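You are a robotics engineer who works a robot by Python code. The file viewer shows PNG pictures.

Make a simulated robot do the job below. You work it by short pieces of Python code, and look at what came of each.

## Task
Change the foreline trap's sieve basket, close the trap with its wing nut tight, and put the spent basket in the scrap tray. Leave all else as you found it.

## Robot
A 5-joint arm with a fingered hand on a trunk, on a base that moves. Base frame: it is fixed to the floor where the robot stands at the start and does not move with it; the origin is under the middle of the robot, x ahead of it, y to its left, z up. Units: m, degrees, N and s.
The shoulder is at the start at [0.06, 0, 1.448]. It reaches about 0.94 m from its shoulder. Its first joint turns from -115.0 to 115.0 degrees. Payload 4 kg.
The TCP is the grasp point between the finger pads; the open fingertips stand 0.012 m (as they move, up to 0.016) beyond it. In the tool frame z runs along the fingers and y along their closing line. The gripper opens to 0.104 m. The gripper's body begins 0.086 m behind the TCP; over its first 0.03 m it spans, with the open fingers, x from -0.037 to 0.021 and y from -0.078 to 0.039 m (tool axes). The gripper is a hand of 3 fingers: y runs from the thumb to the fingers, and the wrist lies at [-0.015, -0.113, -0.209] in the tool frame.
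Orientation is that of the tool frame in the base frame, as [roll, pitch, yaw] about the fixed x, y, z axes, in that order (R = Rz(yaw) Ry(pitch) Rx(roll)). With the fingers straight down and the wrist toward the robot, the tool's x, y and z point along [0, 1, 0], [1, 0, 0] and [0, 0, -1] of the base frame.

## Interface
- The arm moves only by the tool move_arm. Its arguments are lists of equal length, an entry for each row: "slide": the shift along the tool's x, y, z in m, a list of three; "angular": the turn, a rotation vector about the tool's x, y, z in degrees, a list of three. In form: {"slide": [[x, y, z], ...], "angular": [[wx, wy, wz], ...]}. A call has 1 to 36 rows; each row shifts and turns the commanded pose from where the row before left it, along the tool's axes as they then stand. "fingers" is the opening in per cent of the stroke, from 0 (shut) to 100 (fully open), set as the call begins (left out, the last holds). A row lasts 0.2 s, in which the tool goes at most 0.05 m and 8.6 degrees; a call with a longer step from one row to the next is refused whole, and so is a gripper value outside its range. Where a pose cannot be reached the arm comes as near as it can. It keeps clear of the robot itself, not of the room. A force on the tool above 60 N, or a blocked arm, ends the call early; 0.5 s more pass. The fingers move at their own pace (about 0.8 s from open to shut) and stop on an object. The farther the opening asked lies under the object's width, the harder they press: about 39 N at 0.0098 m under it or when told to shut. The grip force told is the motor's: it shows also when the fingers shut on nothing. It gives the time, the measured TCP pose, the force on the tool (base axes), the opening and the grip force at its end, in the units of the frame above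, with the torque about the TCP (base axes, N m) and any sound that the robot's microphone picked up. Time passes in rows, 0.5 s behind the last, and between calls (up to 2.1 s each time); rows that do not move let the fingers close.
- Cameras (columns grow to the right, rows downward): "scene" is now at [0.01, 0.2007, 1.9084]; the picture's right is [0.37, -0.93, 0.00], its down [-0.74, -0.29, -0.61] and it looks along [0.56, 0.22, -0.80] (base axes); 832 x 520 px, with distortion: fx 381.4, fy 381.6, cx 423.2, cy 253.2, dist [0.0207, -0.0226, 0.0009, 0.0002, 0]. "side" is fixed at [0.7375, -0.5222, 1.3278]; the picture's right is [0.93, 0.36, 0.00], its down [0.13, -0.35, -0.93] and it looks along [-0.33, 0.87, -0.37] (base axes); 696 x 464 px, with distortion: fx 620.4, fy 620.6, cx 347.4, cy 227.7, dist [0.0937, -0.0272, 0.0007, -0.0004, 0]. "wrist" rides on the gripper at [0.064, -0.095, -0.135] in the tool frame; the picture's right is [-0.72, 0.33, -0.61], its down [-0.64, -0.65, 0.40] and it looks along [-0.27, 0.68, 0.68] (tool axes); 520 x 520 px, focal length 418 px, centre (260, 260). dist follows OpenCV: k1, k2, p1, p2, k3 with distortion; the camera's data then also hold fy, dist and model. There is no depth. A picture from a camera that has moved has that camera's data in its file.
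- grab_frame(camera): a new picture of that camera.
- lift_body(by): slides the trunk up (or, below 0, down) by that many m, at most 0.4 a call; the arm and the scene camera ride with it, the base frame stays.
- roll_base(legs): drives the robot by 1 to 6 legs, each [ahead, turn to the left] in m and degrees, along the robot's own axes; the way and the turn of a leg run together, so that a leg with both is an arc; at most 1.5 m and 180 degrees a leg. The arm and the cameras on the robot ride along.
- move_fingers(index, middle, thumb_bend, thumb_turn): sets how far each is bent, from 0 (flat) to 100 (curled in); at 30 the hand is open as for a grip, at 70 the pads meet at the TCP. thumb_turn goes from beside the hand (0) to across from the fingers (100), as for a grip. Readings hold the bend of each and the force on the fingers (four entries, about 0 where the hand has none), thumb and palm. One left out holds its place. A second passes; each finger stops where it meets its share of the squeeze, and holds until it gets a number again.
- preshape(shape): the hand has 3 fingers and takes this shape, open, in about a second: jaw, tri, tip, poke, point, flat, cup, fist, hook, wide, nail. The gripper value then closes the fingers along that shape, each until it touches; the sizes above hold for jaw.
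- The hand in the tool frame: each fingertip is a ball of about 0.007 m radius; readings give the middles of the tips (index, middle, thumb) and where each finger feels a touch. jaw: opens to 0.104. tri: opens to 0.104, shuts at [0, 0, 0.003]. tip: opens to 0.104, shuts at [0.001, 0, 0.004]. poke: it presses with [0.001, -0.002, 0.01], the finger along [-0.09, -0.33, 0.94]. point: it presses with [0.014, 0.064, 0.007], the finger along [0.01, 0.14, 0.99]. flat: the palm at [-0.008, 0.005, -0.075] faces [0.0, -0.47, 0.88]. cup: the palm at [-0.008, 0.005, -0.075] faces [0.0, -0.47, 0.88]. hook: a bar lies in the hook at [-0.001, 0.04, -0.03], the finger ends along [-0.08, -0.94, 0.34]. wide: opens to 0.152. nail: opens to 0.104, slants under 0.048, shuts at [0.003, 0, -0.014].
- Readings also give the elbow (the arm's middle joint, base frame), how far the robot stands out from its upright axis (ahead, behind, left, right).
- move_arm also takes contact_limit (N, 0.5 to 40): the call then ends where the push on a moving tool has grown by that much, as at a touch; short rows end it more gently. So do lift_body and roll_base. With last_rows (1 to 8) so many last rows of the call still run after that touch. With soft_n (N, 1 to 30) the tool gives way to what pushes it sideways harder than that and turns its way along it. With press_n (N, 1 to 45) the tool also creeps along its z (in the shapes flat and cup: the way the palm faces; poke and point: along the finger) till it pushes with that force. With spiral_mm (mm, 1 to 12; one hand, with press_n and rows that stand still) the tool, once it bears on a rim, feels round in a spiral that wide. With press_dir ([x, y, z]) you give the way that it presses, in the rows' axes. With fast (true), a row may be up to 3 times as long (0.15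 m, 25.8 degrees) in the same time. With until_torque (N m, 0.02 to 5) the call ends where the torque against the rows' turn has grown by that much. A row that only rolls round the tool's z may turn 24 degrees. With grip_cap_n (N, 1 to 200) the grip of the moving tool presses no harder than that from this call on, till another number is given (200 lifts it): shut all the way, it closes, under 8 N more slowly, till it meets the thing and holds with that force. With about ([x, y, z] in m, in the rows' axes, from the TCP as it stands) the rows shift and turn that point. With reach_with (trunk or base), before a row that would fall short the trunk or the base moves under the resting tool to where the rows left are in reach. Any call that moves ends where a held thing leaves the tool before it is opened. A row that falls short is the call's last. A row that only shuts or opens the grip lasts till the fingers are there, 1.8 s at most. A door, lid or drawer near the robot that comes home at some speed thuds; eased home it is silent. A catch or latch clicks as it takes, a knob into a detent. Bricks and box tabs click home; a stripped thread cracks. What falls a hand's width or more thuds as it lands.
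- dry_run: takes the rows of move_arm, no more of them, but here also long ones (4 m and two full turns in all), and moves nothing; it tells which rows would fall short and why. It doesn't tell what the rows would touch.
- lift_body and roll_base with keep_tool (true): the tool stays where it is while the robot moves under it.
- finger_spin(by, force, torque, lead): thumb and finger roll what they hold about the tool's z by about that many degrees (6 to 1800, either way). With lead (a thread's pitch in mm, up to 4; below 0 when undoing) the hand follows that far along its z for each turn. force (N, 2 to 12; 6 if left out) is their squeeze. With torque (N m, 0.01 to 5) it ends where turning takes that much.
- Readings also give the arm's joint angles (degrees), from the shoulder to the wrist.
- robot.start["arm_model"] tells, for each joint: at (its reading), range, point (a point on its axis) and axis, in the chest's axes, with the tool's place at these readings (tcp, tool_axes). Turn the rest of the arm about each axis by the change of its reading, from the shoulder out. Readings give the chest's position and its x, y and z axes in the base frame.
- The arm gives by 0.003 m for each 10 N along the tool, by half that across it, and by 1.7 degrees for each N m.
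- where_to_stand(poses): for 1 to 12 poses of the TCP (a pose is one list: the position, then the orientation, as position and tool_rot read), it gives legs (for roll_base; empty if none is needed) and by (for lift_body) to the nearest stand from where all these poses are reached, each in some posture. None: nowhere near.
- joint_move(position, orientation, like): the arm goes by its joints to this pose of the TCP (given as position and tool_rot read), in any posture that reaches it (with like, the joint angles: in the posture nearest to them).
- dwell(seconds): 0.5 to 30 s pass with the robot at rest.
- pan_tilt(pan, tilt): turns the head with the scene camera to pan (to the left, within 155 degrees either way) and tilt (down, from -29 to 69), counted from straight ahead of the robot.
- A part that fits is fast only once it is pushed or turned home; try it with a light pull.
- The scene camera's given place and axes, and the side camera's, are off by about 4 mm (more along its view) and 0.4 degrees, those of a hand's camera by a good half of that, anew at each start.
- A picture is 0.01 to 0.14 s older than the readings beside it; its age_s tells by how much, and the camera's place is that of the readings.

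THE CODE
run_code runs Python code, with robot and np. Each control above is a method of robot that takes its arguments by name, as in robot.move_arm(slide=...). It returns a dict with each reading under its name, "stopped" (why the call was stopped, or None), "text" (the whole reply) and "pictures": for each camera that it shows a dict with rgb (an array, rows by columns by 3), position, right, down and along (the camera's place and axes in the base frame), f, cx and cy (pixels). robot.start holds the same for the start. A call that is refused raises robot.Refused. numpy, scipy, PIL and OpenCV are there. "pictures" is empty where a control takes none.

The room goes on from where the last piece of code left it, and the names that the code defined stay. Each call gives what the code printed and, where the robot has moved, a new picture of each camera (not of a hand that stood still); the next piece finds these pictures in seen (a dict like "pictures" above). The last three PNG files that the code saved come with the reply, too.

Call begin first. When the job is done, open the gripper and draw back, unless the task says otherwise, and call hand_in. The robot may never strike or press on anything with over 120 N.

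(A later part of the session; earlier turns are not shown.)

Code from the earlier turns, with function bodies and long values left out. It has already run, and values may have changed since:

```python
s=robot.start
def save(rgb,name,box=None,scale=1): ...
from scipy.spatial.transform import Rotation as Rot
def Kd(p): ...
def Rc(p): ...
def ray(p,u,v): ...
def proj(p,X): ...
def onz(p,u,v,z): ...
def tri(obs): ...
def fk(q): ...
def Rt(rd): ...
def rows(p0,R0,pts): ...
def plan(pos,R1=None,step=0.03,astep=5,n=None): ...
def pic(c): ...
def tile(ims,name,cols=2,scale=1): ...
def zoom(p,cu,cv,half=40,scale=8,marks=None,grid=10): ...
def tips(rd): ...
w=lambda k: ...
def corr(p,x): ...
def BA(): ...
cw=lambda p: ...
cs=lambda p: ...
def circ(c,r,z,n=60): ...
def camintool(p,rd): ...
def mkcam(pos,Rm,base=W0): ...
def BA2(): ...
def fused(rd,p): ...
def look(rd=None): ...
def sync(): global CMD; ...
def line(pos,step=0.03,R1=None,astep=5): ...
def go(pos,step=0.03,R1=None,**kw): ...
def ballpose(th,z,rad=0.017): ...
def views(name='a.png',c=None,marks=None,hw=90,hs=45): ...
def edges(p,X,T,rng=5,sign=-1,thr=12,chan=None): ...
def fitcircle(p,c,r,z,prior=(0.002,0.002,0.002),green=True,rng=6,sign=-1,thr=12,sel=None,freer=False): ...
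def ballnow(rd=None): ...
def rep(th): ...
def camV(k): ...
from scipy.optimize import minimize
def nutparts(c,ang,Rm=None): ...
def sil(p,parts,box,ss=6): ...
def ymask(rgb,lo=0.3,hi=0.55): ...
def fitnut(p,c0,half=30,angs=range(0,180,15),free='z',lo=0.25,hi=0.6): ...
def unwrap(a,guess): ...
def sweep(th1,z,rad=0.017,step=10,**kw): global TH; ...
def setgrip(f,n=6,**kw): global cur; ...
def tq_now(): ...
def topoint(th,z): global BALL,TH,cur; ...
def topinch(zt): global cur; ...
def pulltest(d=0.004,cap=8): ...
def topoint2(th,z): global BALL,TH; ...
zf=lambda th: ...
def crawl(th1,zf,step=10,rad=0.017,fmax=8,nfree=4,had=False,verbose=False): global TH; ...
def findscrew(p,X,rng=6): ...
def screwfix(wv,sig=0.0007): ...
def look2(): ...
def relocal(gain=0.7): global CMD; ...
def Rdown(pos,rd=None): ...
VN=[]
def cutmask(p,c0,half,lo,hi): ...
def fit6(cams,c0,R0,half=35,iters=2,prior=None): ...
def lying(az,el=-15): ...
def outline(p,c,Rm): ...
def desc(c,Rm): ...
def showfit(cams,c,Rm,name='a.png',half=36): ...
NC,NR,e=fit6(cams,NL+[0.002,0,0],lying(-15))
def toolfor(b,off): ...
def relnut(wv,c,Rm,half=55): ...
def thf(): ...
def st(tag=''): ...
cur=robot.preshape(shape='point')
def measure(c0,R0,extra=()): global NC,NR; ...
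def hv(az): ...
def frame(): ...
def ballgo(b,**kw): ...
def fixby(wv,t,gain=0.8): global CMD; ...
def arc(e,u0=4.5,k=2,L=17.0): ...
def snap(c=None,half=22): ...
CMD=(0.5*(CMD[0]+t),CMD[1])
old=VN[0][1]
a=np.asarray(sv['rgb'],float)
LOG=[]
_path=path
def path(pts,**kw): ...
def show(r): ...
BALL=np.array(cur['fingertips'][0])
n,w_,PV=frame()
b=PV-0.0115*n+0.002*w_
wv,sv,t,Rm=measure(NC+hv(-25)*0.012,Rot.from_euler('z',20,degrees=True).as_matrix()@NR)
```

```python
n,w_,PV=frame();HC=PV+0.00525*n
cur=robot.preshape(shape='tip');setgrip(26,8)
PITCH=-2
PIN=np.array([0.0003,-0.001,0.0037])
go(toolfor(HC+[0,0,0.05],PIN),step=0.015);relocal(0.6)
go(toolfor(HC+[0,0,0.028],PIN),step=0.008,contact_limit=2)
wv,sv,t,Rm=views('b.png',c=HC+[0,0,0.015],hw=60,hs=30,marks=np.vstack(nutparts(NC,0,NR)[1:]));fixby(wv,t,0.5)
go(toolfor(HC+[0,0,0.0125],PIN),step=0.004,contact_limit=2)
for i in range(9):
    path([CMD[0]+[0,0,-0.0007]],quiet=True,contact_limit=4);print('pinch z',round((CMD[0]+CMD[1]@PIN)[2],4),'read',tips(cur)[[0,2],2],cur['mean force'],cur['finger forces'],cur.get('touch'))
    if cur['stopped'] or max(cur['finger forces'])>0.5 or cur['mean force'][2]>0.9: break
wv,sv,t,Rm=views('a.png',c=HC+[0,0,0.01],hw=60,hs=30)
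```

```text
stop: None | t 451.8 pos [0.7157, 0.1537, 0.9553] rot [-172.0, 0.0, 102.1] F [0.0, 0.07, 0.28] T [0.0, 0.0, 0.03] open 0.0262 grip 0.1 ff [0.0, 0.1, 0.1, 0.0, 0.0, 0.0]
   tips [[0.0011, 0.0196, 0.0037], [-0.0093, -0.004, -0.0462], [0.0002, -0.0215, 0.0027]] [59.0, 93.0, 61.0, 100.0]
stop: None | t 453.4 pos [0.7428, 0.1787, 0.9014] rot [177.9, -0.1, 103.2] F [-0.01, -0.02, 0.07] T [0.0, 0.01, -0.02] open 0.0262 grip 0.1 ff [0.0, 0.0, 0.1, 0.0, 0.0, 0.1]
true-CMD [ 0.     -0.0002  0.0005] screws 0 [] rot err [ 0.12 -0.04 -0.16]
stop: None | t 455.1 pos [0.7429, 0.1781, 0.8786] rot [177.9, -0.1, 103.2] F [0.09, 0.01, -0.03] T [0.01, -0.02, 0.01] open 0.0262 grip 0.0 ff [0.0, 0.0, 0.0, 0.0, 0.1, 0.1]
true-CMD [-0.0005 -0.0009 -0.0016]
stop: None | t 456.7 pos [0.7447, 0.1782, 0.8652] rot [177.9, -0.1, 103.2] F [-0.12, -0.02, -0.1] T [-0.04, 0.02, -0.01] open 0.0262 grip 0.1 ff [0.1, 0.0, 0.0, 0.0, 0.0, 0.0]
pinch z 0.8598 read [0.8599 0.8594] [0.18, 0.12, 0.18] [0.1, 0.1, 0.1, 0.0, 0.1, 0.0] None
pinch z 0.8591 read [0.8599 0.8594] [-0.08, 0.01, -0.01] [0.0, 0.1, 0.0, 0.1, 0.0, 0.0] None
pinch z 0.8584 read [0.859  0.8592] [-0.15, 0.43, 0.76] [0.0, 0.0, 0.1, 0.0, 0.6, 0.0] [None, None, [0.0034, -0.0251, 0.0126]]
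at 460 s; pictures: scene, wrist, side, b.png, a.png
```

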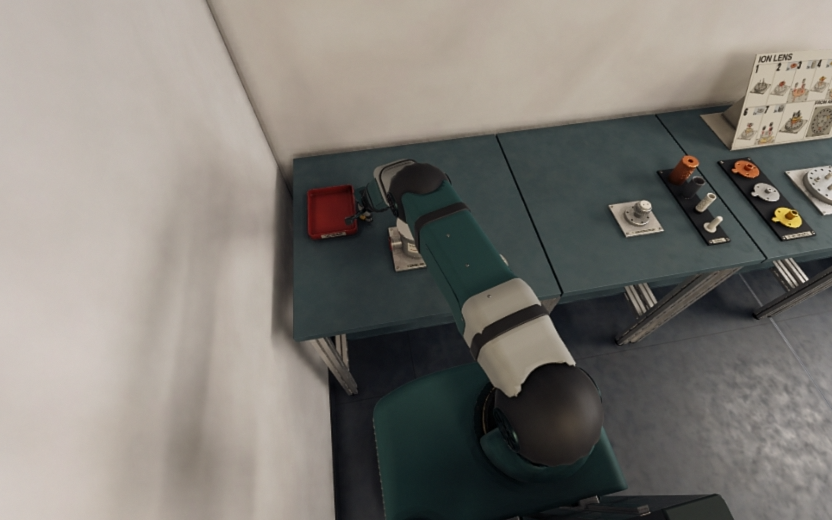

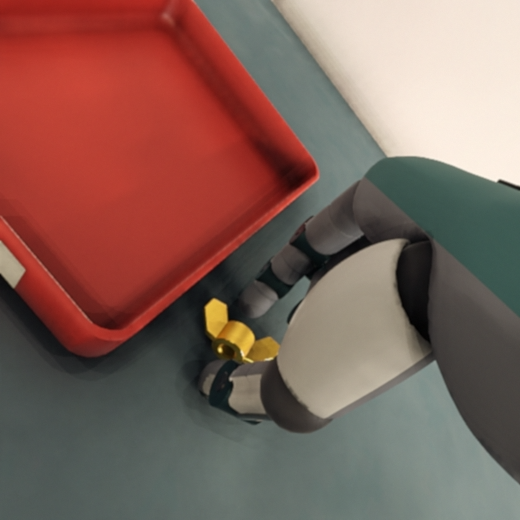

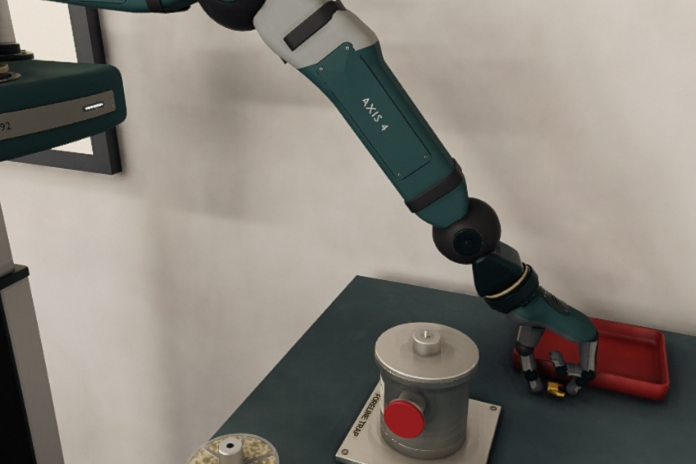

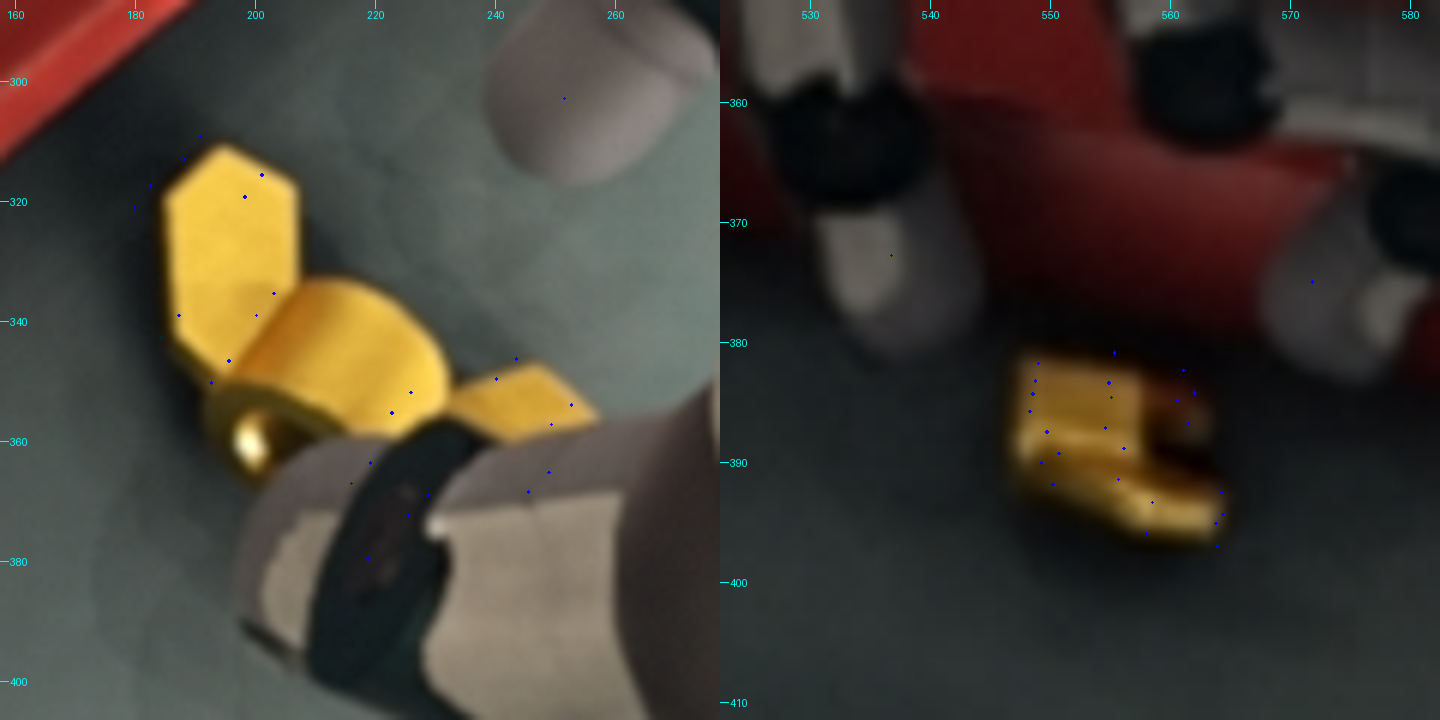

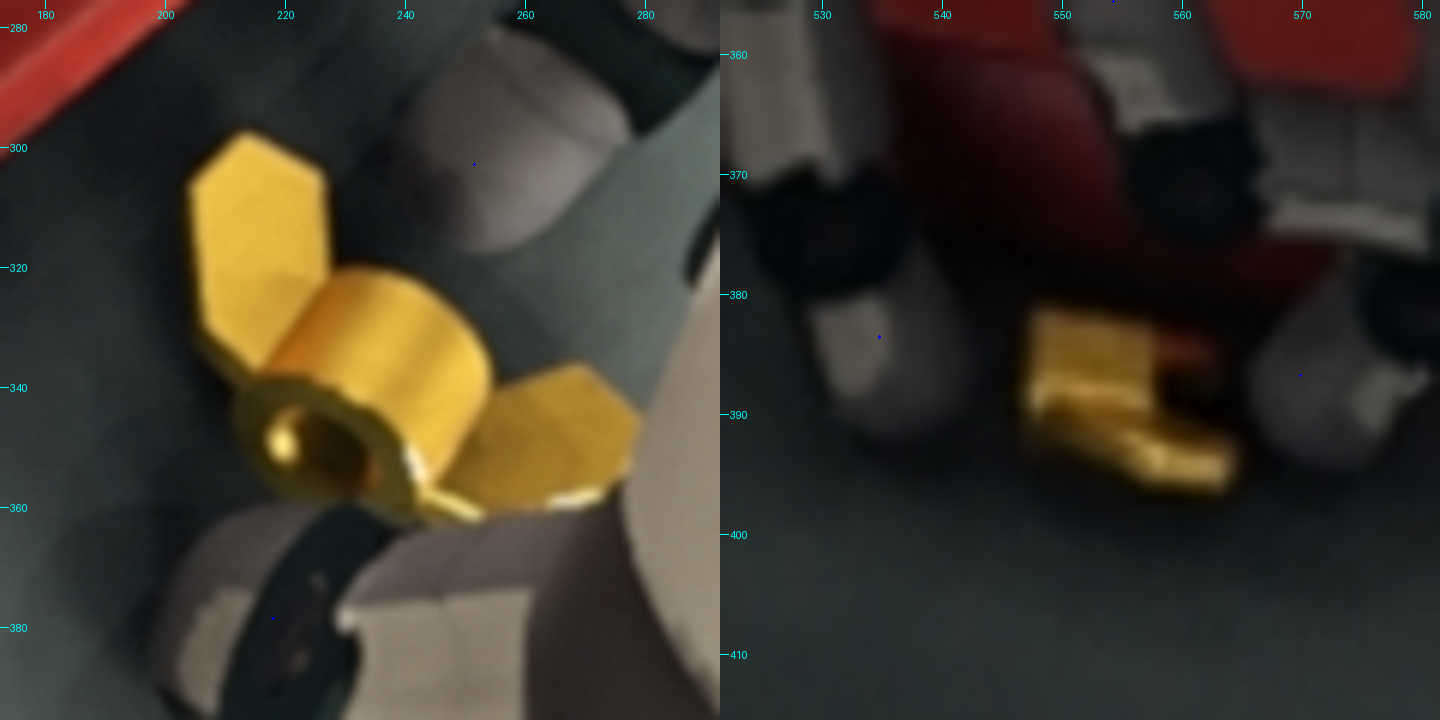

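```python
ZT=0.849
path([CMD[0]+[0,0,0.0005]],quiet=True)
setgrip(0,8,grip_cap_n=4)
_=views('b.png',c=HC+[0,0,0.01],hw=60,hs=30)
go(CMD[0]+[0,0,0.008],step=0.002);print(cur['fingertips'])
for i in range(3):
    cur=robot.dwell(seconds=2);print(cur['opening'],cur['fingertips'],cur.get('touch'),cur['finger forces'],cur['stopped'])
wv,sv,t,Rm=views('a.png',c=HC+[0,0,0.018],hw=60,hs=30)
```

```text
stop: None | t 463.4 pos [0.7428, 0.1783, 0.8626] rot [178.0, -0.1, 103.2] F [-0.19, -0.15, 0.5] T [0.0, -0.03, -0.02] open 0.0075 grip 3.6 ff [3.8, 0.0, 0.0, 0.0, 3.7, 0.1]
    ['touch: [[0.0014, 0.006, 0.0017], -, [-0.0005, -0.0058, 0.0007]]']
   tips [[0.0007, 0.0097, 0.0041], [-0.0087, -0.0028, -0.0547], [-0.0003, -0.0106, 0.0027]] [67.0, 98.0, 67.0, 100.0]
stop: None | t 464.9 pos [0.7442, 0.1782, 0.8715] rot [178.0, -0.1, 103.2] F [0.32, 0.02, -0.21] T [-0.04, 0.0, 0.0] open 0.0075 grip 4.2 ff [3.7, 0.0, 0.0, 0.0, 3.7, 0.0]
    ['touch: [[0.0006, 0.0057, 0.0016], -, [0.0006, -0.0043, 0.0007]]']
[[0.0007, 0.0097, 0.0041], [-0.0087, -0.0028, -0.0547], [-0.0003, -0.0106, 0.0027]]
0.0075 [[0.0007, 0.0097, 0.0041], [-0.0087, -0.0028, -0.0547], [-0.0003, -0.0106, 0.0027]] [[0.0011, 0.0063, 0.0017], None, [0.0003, -0.0046, 0.0013]] [3.8, 0.0, 0.0, 0.1, 3.7, 0.0] None
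0.0075 [[0.0007, 0.0097, 0.0041], [-0.0087, -0.0028, -0.0547], [-0.0003, -0.0106, 0.0027]] [[0.0012, 0.0071, 0.002], None, [0.0004, -0.0051, 0.001]] [3.7, 0.0, 0.0, 0.0, 3.6, 0.0] None
0.0075 [[0.0007, 0.0097, 0.0041], [-0.0087, -0.0028, -0.0547], [-0.0003, -0.0106, 0.0027]] [[0.0006, 0.0057, 0.0022], None, [0.0009, -0.0055, 0.0009]] [3.7, 0.0, 0.0, 0.0, 3.7, 0.0] None
at 471 s; pictures: scene, wrist, side, b.png, a.png
```

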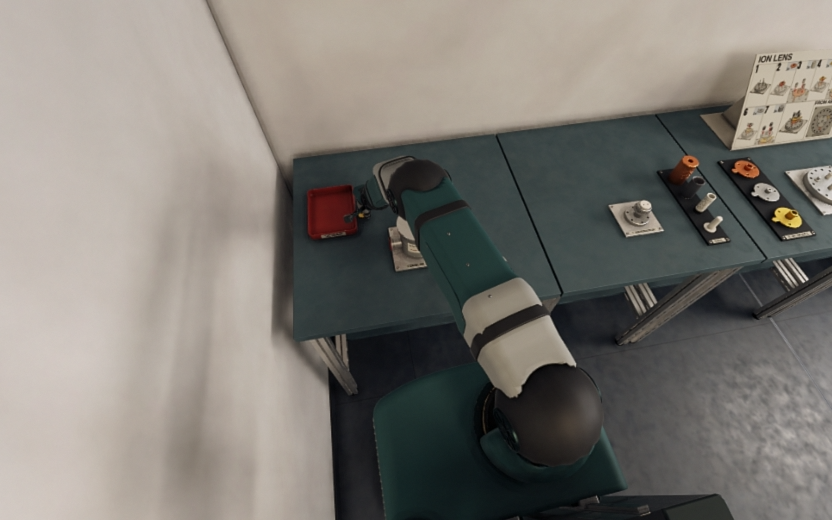

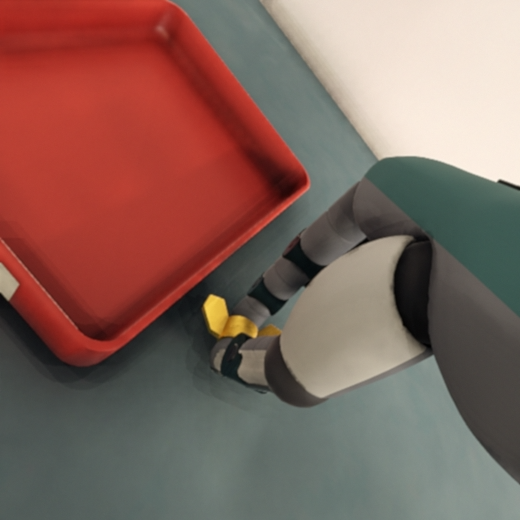

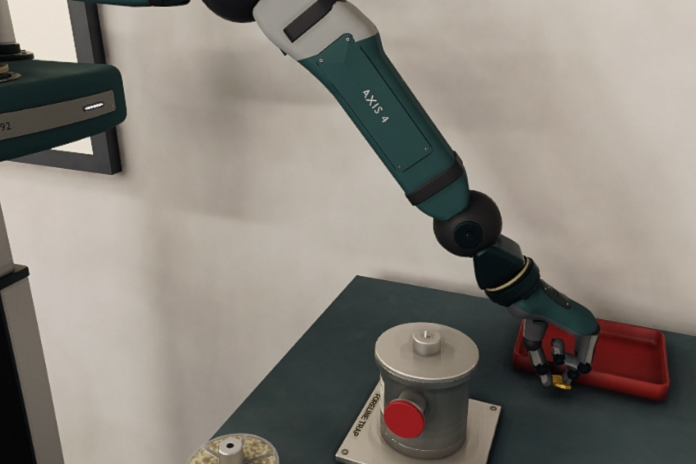

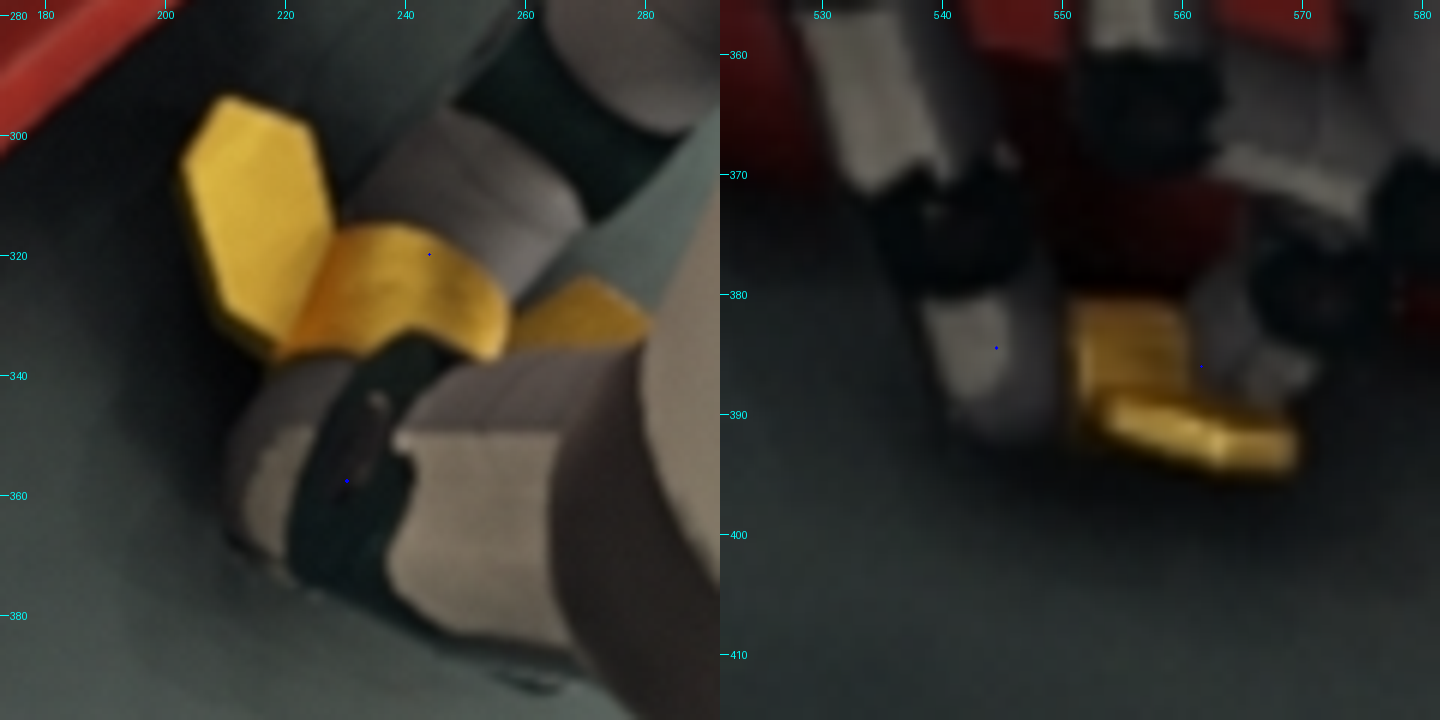

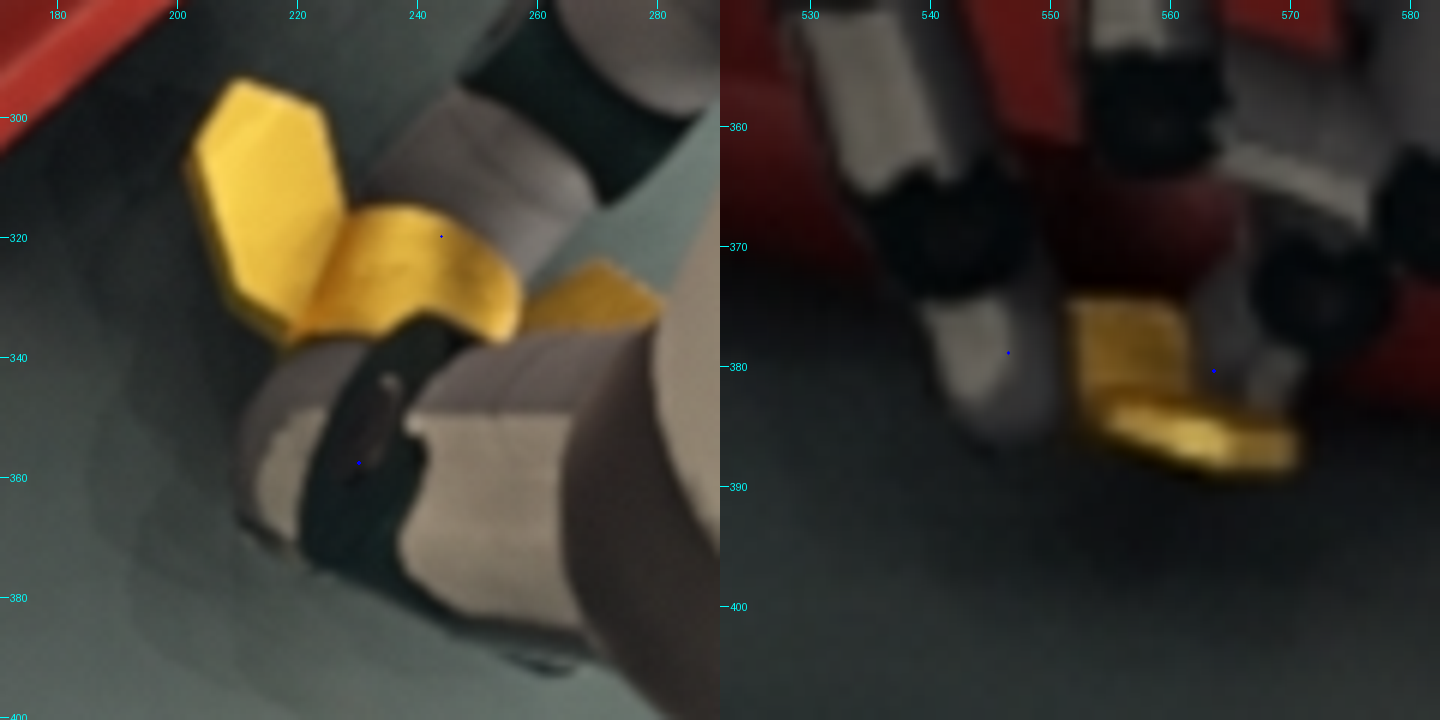

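```python
def chk():
    assert not cur['stopped'], cur['stopped']
WK=np.array([0.49,0.285])
go([0.742,0.19,0.905],step=0.006);chk()
go([0.68,0.25,0.905],step=0.008);chk();print(cur['fingertips'])
go([0.63,0.27,0.885],step=0.008);chk()
go([*WK,0.885],step=0.008);chk();print(cur['fingertips'])
go([*WK,0.867],step=0.004,contact_limit=2);chk()
for i in range(9):
    path([CMD[0]+[0,0,-0.0007]],quiet=True,contact_limit=4);print('z',CMD[0][2].round(4),cur['position'][2],cur['mean force'],cur['finger forces'])
    if cur['stopped'] or cur['mean force'][2]>0.7: break
wv,sv,t,Rm=views('a.png',c=np.array([*WK,0.86]),hw=60,hs=30)
```

```text
stop: None | t 473.0 pos [0.7421, 0.1903, 0.9049] rot [177.9, 0.1, 104.2] F [-0.31, 0.15, -0.3] T [-0.01, -0.01, -0.03] open 0.0075 grip 3.8 ff [3.8, 0.0, 0.0, 0.0, 3.8, 0.0]
    ['touch: [[0.0013, 0.0052, 0.002], -, [-0.0004, -0.005, 0.0016]]']
stop: None | t 475.9 pos [0.6797, 0.2489, 0.9056] rot [178.1, -0.1, 110.5] F [0.03, -0.03, -0.19] T [0.01, -0.01, 0.02] open 0.0076 grip 3.5 ff [3.8, 0.0, 0.0, 0.1, 3.8, 0.1]
    ['touch: [[0.0013, 0.0061, 0.0016], -, [0.0009, -0.005, 0.0006]]']
[[0.0007, 0.0097, 0.0041], [-0.0087, -0.0028, -0.0547], [-0.0003, -0.0106, 0.0027]]
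stop: None | t 478.2 pos [0.6311, 0.2707, 0.8852] rot [178.2, -0.2, 113.8] F [0.06, 0.31, -0.42] T [-0.02, -0.01, -0.01] open 0.0076 grip 4.0 ff [3.8, 0.1, 0.0, 0.0, 3.7, 0.1]
    ['touch: [[0.0007, 0.0063, 0.0021], -, [0.0009, -0.0048, 0.0009]]']
stop: None | t 482.5 pos [0.4904, 0.2836, 0.8852] rot [177.9, 0.0, 121.7] F [-0.15, 0.19, -0.9] T [-0.03, -0.01, 0.01] open 0.0076 grip 4.0 ff [3.7, 0.0, 0.0, 0.0, 3.8, 0.1]
    ['touch: [[0.0015, 0.0064, 0.0023], -, [-0.0005, -0.0045, 0.0005]]']
[[0.0007, 0.0097, 0.0041], [-0.0087, -0.0028, -0.0547], [-0.0003, -0.0106, 0.0027]]
stop: None | t 484.3 pos [0.4904, 0.2836, 0.8677] rot [177.9, 0.0, 121.7] F [-0.22, 0.31, -0.44] T [0.03, -0.02, -0.03] open 0.0076 grip 4.1 ff [3.7, 0.1, 0.1, 0.0, 3.7, 0.0]
    ['touch: [[0.0007, 0.0061, 0.0018], -, [0.0004, -0.0051, 0.0013]]']
z 0.8663 0.8661 [0.08, 0.09, -0.12] [3.8, 0.0, 0.0, 0.0, 3.8, 0.1]
z 0.8656 0.8661 [0.25, 0.18, -0.04] [3.8, 0.0, 0.1, 0.1, 3.9, 0.1]
z 0.8649 0.8652 [-0.02, 0.12, -0.33] [3.8, 0.1, 0.0, 0.1, 3.8, 0.1]
z 0.8642 0.8652 [0.18, 0.23, -0.08] [3.9, 0.1, 0.0, 0.0, 3.9, 0.0]
z 0.8635 0.8641 [-0.26, -0.16, -0.22] [3.8, 0.0, 0.1, 0.1, 3.8, 0.1]
z 0.8628 0.8634 [-0.3, -0.28, 0.12] [3.8, 0.0, 0.0, 0.1, 4.0, 0.0]
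z 0.8621 0.8634 [-0.24, -0.25, -0.21] [3.8, 0.0, 0.1, 0.0, 3.9, 0.1]
!! STOP/SOUND stopped in row 2: the force on the tool changed by as much as was asked; the commanded pose now lies on the row's line, as far along as the tool got None
Traceback (most recent call last):
  File "code52", line 11, in <module>
    path([CMD[0]+[0,0,-0.0007]],quiet=True,contact_limit=4);print('z',CMD[0][2].round(4),cur['position'][2],cur['mean force'],cur['finger forces'])
                                                                                                            ~~~^^^^^^^^^^^^^^
KeyError: 'mean force'
at 492 s; pictures: scene, wrist, side
```

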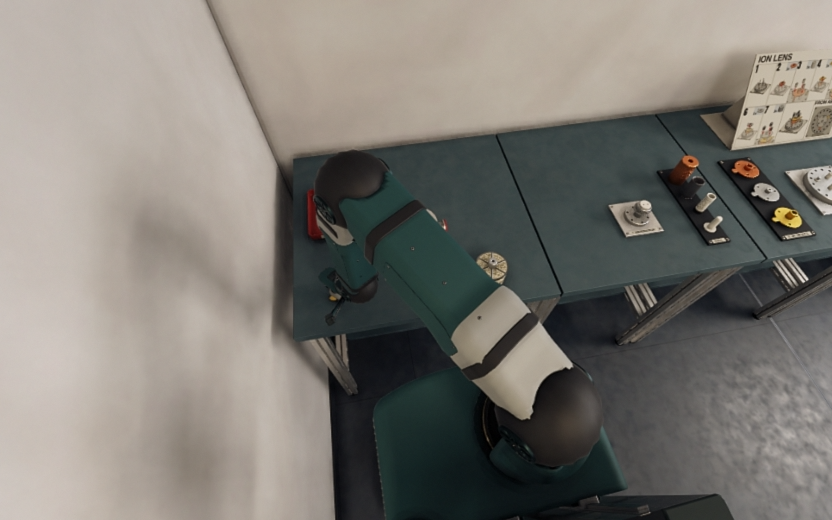

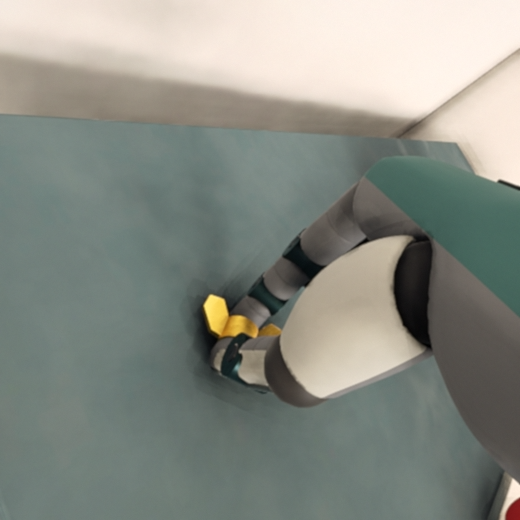

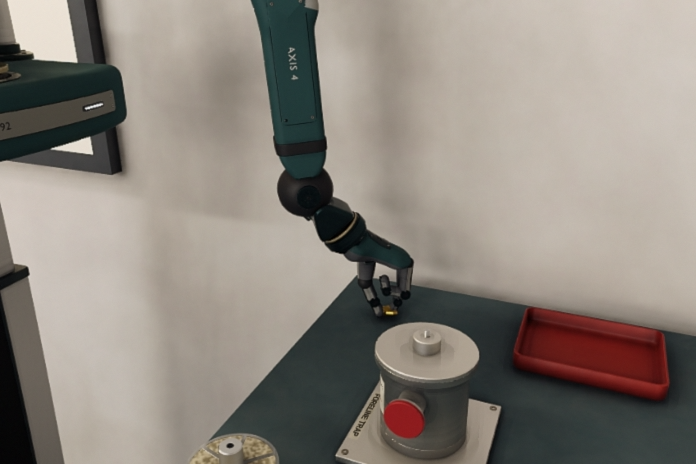

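```python
show(cur)
MF=lambda:np.array(cur.get('mean force',cur['wrist_force']))
path([CMD[0]+[0,0,0.0005]],quiet=True)
setgrip(22,6)
go(CMD[0]+[0,0,0.05],step=0.006)
cur=robot.preshape(shape='point')
PITCH=-8
go([0.455,0.235,0.94],step=0.01,rest=8)
wv,sv,t,Rm=measure(np.array([*WK,0.856])+0.005*hv(32),lying(32,0))
```

```text
stop: stopped in row 2: the force on the tool changed by as much as was asked; the commanded pose now lies on the row's line, as far along as the tool got | t 492.3 pos [0.4914, 0.2844, 0.8633] rot [177.9, 0.0, 121.7] F [1.1, -0.3, 1.8] T [-0.02, 0.02, 0.0] open 0.0076 grip 4.0 ff [3.7, 0.1, 0.1, 0.0, 4.9, 0.1]
    ['touch: [[0.0007, 0.0063, 0.0022], -, [0.0013, -0.0069, 0.0027]]', "stopped in row 2: the force on the tool changed by as much as was asked; the commanded pose now lies on the row's line, as far along as the tool got"]
stop: None | t 495.1 pos [0.4907, 0.2851, 0.8637] rot [177.9, 0.0, 121.7] F [-0.03, -0.09, -0.24] T [0.0, 0.03, 0.02] open 0.0237 grip 0.0 ff [0.1, 0.0, 0.0, 0.0, 0.0, 0.1]
   tips [[0.0005, 0.0185, 0.0042], [-0.0091, -0.0039, -0.0473], [0.0003, -0.0188, 0.0027]] [61.0, 93.0, 61.0, 100.0]
stop: None | t 497.6 pos [0.49, 0.2838, 0.9136] rot [177.9, 0.0, 121.7] F [-0.1, -0.29, -0.42] T [-0.01, -0.02, -0.01] open 0.0237 grip 0.1 ff [0.0, 0.0, 0.0, 0.0, 0.0, 0.0]
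stop: None | t 502.4 pos [0.4559, 0.2344, 0.9414] rot [172.0, 0.1, 118.9] F [-0.02, 0.09, 0.21] T [0.02, 0.04, 0.02] open 0.0959 grip 0.1 ff [0.0, 0.0, 0.1, 0.1, 0.1, 0.1]
fit 484 screws 1 true-CMD [-0.0007  0.0002  0.    ]
top [0.4935 0.2886 0.8568] axis az 36.9 el 3.2 wing az 126.2 wing el -13.2 lowest [np.float64(0.8489), np.float64(0.8508), np.float64(0.8561)]
at 502 s; pictures: scene, wrist, side, a.png
```

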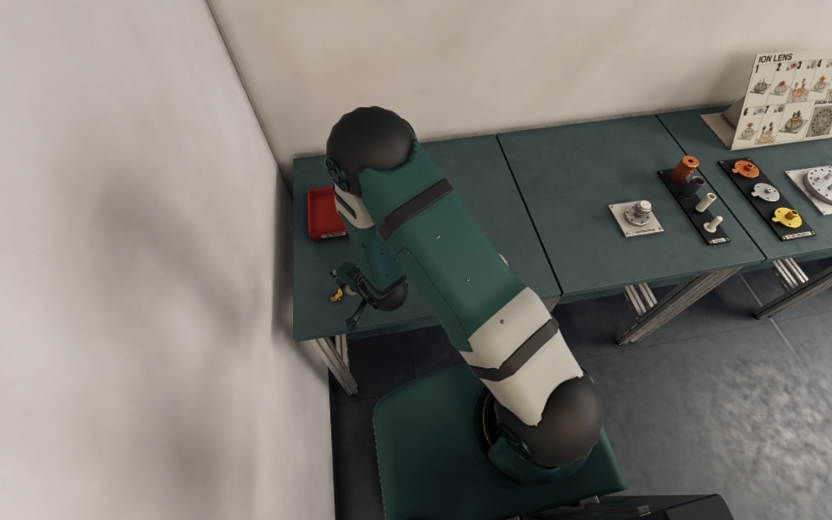

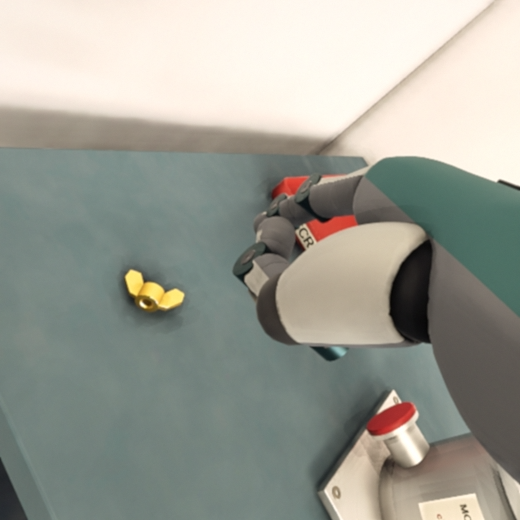

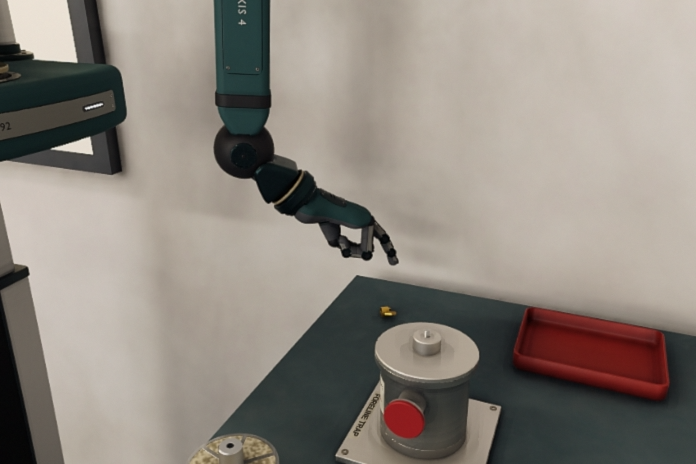

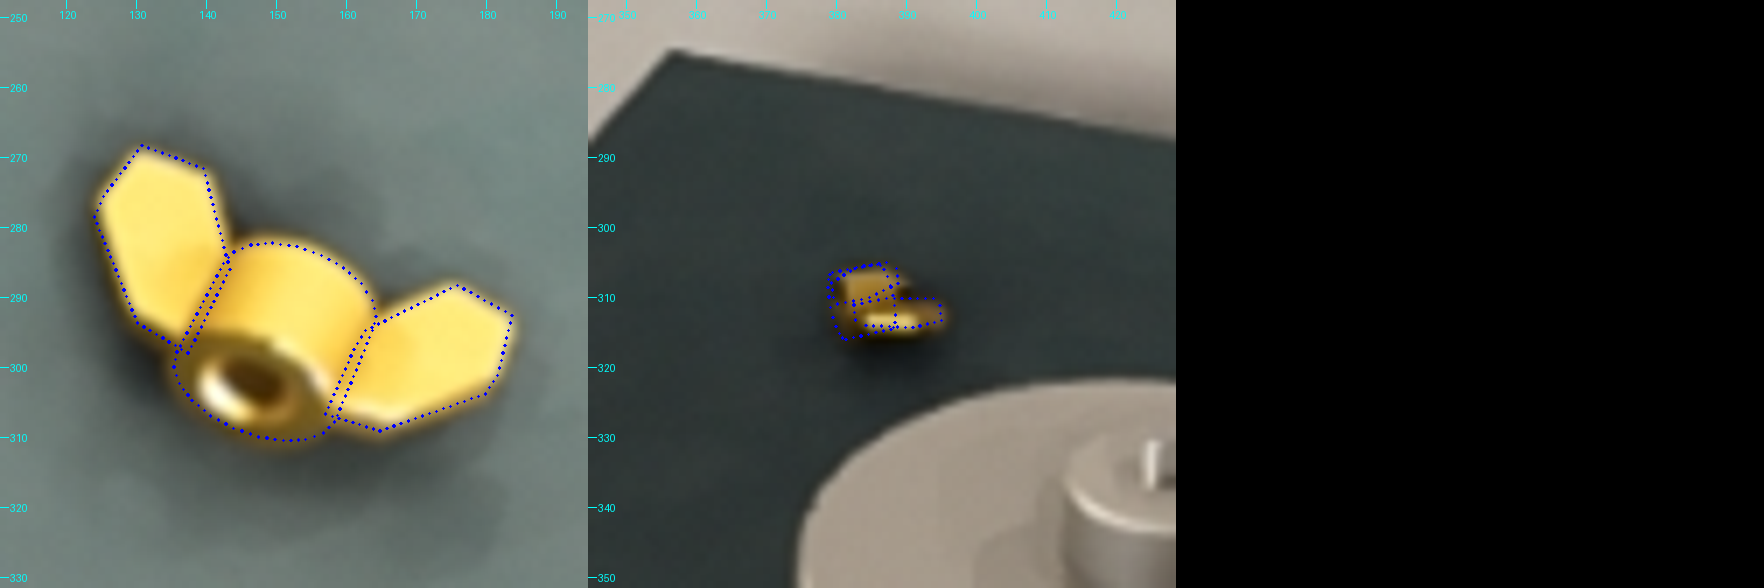

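```python
def lyingR(az,tilt): return lying(az,0)@Rot.from_euler('z',tilt,degrees=True).as_matrix()
def blob(p,c0,half=70):
    box,Y=cutmask(p,c0,half,25,50);vv,uu=np.nonzero(Y>0.5);return box[0]+uu.mean(),box[1]+vv.mean()
def fitlying(p,c0,azs=range(0,360,20)):
    u,v=blob(p,c0);cm=onz(p,u,v,ZT+0.0073)
    box,Y=cutmask(p,cm,45,12,35)
    def pose(x,tl):
        Rm=lyingR(x[2]*10,tl);return cm+np.r_[x[:2]/1000,0]+0.002*Rm[:,2],Rm
    def f(x,tl):
        c,Rm=pose(x,tl);return np.sum((sil(p,nutparts(c,0,Rm),box,3)-Y)**2)
    st_=sorted((f([0,0,a/10],tl),a,tl) for a in azs for tl in(-15,15))[:4];best=None
    for _,a,tl in st_:
        x0=np.array([0,0,a/10]);o=minimize(f,x0,args=(tl,),method='Nelder-Mead',options=dict(initial_simplex=np.vstack([x0,x0+np.eye(3)]),xatol=0.05,fatol=0.2))
        if best is None or o.fun<best[0]: best=(o.fun,o.x,tl)
    return (*pose(best[1],best[2]),best[0],best[2])
def survey(name='a.png'):
    global NC,NR,CMD,TILT
    n,w_,PV=frame();rad=np.array([NC[0]-0.06,NC[1],0]);rad/=np.linalg.norm(rad);tan=np.array([-rad[1],rad[0],0])
    if CMD[0][2]<0.9: go([CMD[0][0],CMD[0][1],0.915],step=0.008,quiet=True)
    p=NC-0.05*rad-0.03*tan;p[2]=0.93;go(p,step=0.015,quiet=True)
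    wv,sv,t,Rm=look();tt=0.5*(t+CMD[0]);wv['position']=wv['position']+tt-t;CMD=(tt,CMD[1])
    NC,NR,e,TILT=fitlying(wv,NC);print('fit',round(e),TILT,end=' ');desc(NC,NR);showfit([wv,sv],NC,NR,name,half=42)
    return wv,sv
def spin(deg):
    """turn the lying nut clockwise by deg, pushing the raised wing's top edge"""
    n,w_,PV=frame();G=PV+0.007*n;az=np.degrees(np.arctan2(n[1],n[0]))
    up=-1 if NR[2,0]*np.dot(NR[:,0],w_)<0 else 1
    print('raised side',up)
    a0=az-38;rad=0.0215
    pt=lambda a:G+rad*hv(a)+[0,0,0.012]
    ballgo(pt(a0+22)+[0,0,0.03],step=0.015,quiet=True)
    ballgo(pt(a0+22),step=0.005,contact_limit=2,quiet=True);chk()
    path([toolfor(pt(a),BALL) for a in np.linspace(a0+22,a0-deg,int((deg+22)/6)+1)[1:]],contact_limit=3,quiet=True);chk()
    path([toolfor(pt(a0-deg+8),BALL)],quiet=True)
PITCH=8
BALL=np.array(cur['fingertips'][0]);print(BALL)
survey('b.png')
spin(70)
_=views('c.png',c=NC,hw=60,hs=30)
survey()
```

```text
[ 0.0142  0.0619 -0.0012]
Traceback (most recent call last):
  File "code54", line 12, in fitlying
    st_=sorted((f([0,0,a/10],tl),a,tl) for a in azs for tl in(-15,15))[:4];best=None
        ~~~~~~^^^^^^^^^^^^^^^^^^^^^^^^^^^^^^^^^^^^^^^^^^^^^^^^^^^^^^^^
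  File "code54", line 12, in <genexpr>
    st_=sorted((f([0,0,a/10],tl),a,tl) for a in azs for tl in(-15,15))[:4];best=None
                ~^^^^^^^^^^^^^^^
  File "code54", line 11, in f
    c,Rm=pose(x,tl);return np.sum((sil(p,nutparts(c,0,Rm),box,3)-Y)**2)
         ~~~~^^^^^^
  File "code54", line 9, in pose
    Rm=lyingR(x[2]*10,tl);return cm+np.r_[x[:2]/1000,0]+0.002*Rm[:,2],Rm
                                          ~~~~~^~~~~
TypeError: unsupported operand type(s) for /: 'list' and 'int'
at 504 s; pictures: scene, wrist, side
```

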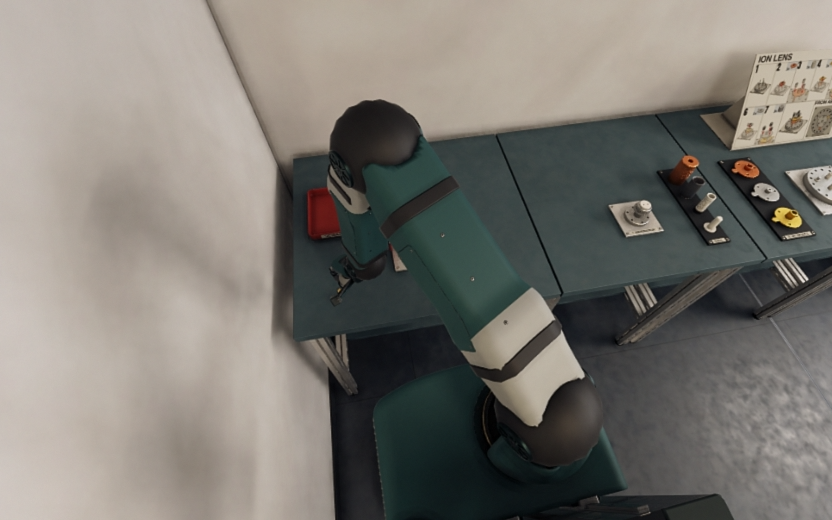

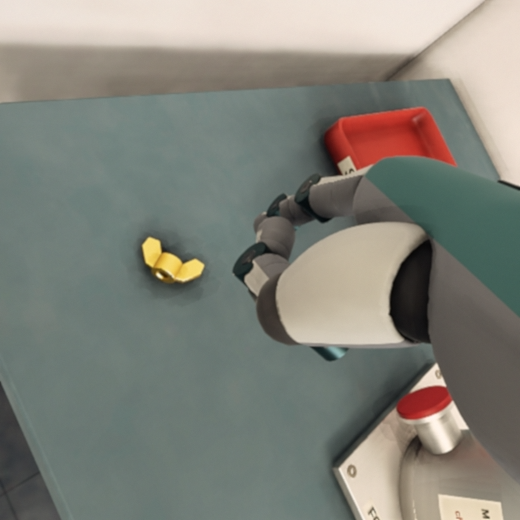

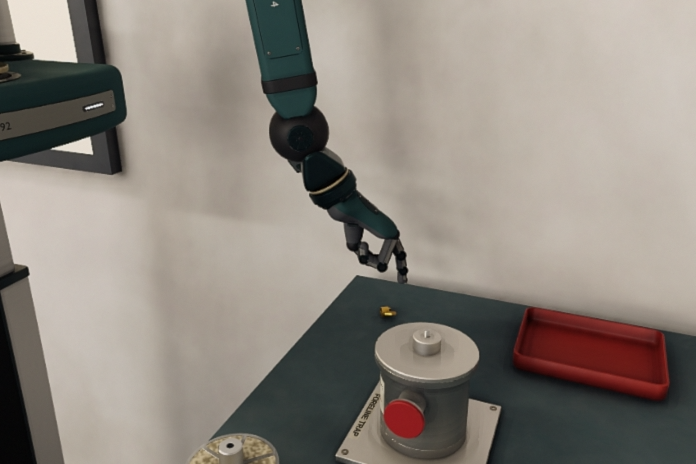

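```python
def fitlying(p,c0,azs=range(0,360,20)):
    u,v=blob(p,c0);cm=onz(p,u,v,ZT+0.0073)
    box,Y=cutmask(p,cm,45,12,35)
    def pose(x,tl):
        x=np.array(x,float);Rm=lyingR(x[2]*10,tl);return cm+np.r_[x[:2]/1000,0]+0.002*Rm[:,2],Rm
    def f(x,tl):
        c,Rm=pose(x,tl);return np.sum((sil(p,nutparts(c,0,Rm),box,3)-Y)**2)
    st_=sorted((f([0,0,a/10],tl),a,tl) for a in azs for tl in(-15,15))[:4];best=None
    for _,a,tl in st_:
        x0=np.array([0,0,a/10]);o=minimize(f,x0,args=(tl,),method='Nelder-Mead',options=dict(initial_simplex=np.vstack([x0,x0+np.eye(3)]),xatol=0.05,fatol=0.2))
        if best is None or o.fun<best[0]: best=(o.fun,o.x,tl)
    return (*pose(best[1],best[2]),best[0],best[2])
survey('b.png')
spin(70)
_=views('c.png',c=NC,hw=60,hs=30)
_=survey()
```

```text
fit 173 -15 top [0.4945 0.2885 0.8563] axis az 34.4 el 0.0 wing az 124.4 wing el -15.0 lowest [np.float64(0.8489), np.float64(0.8497), np.float64(0.8563)]
raised side -1
fit 132 -15 top [0.4869 0.2831 0.8563] axis az -8.0 el 0.0 wing az 82.0 wing el -15.0 lowest [np.float64(0.8489), np.float64(0.8497), np.float64(0.8563)]
at 516 s; pictures: scene, wrist, side, b.png, c.png, a.png
```

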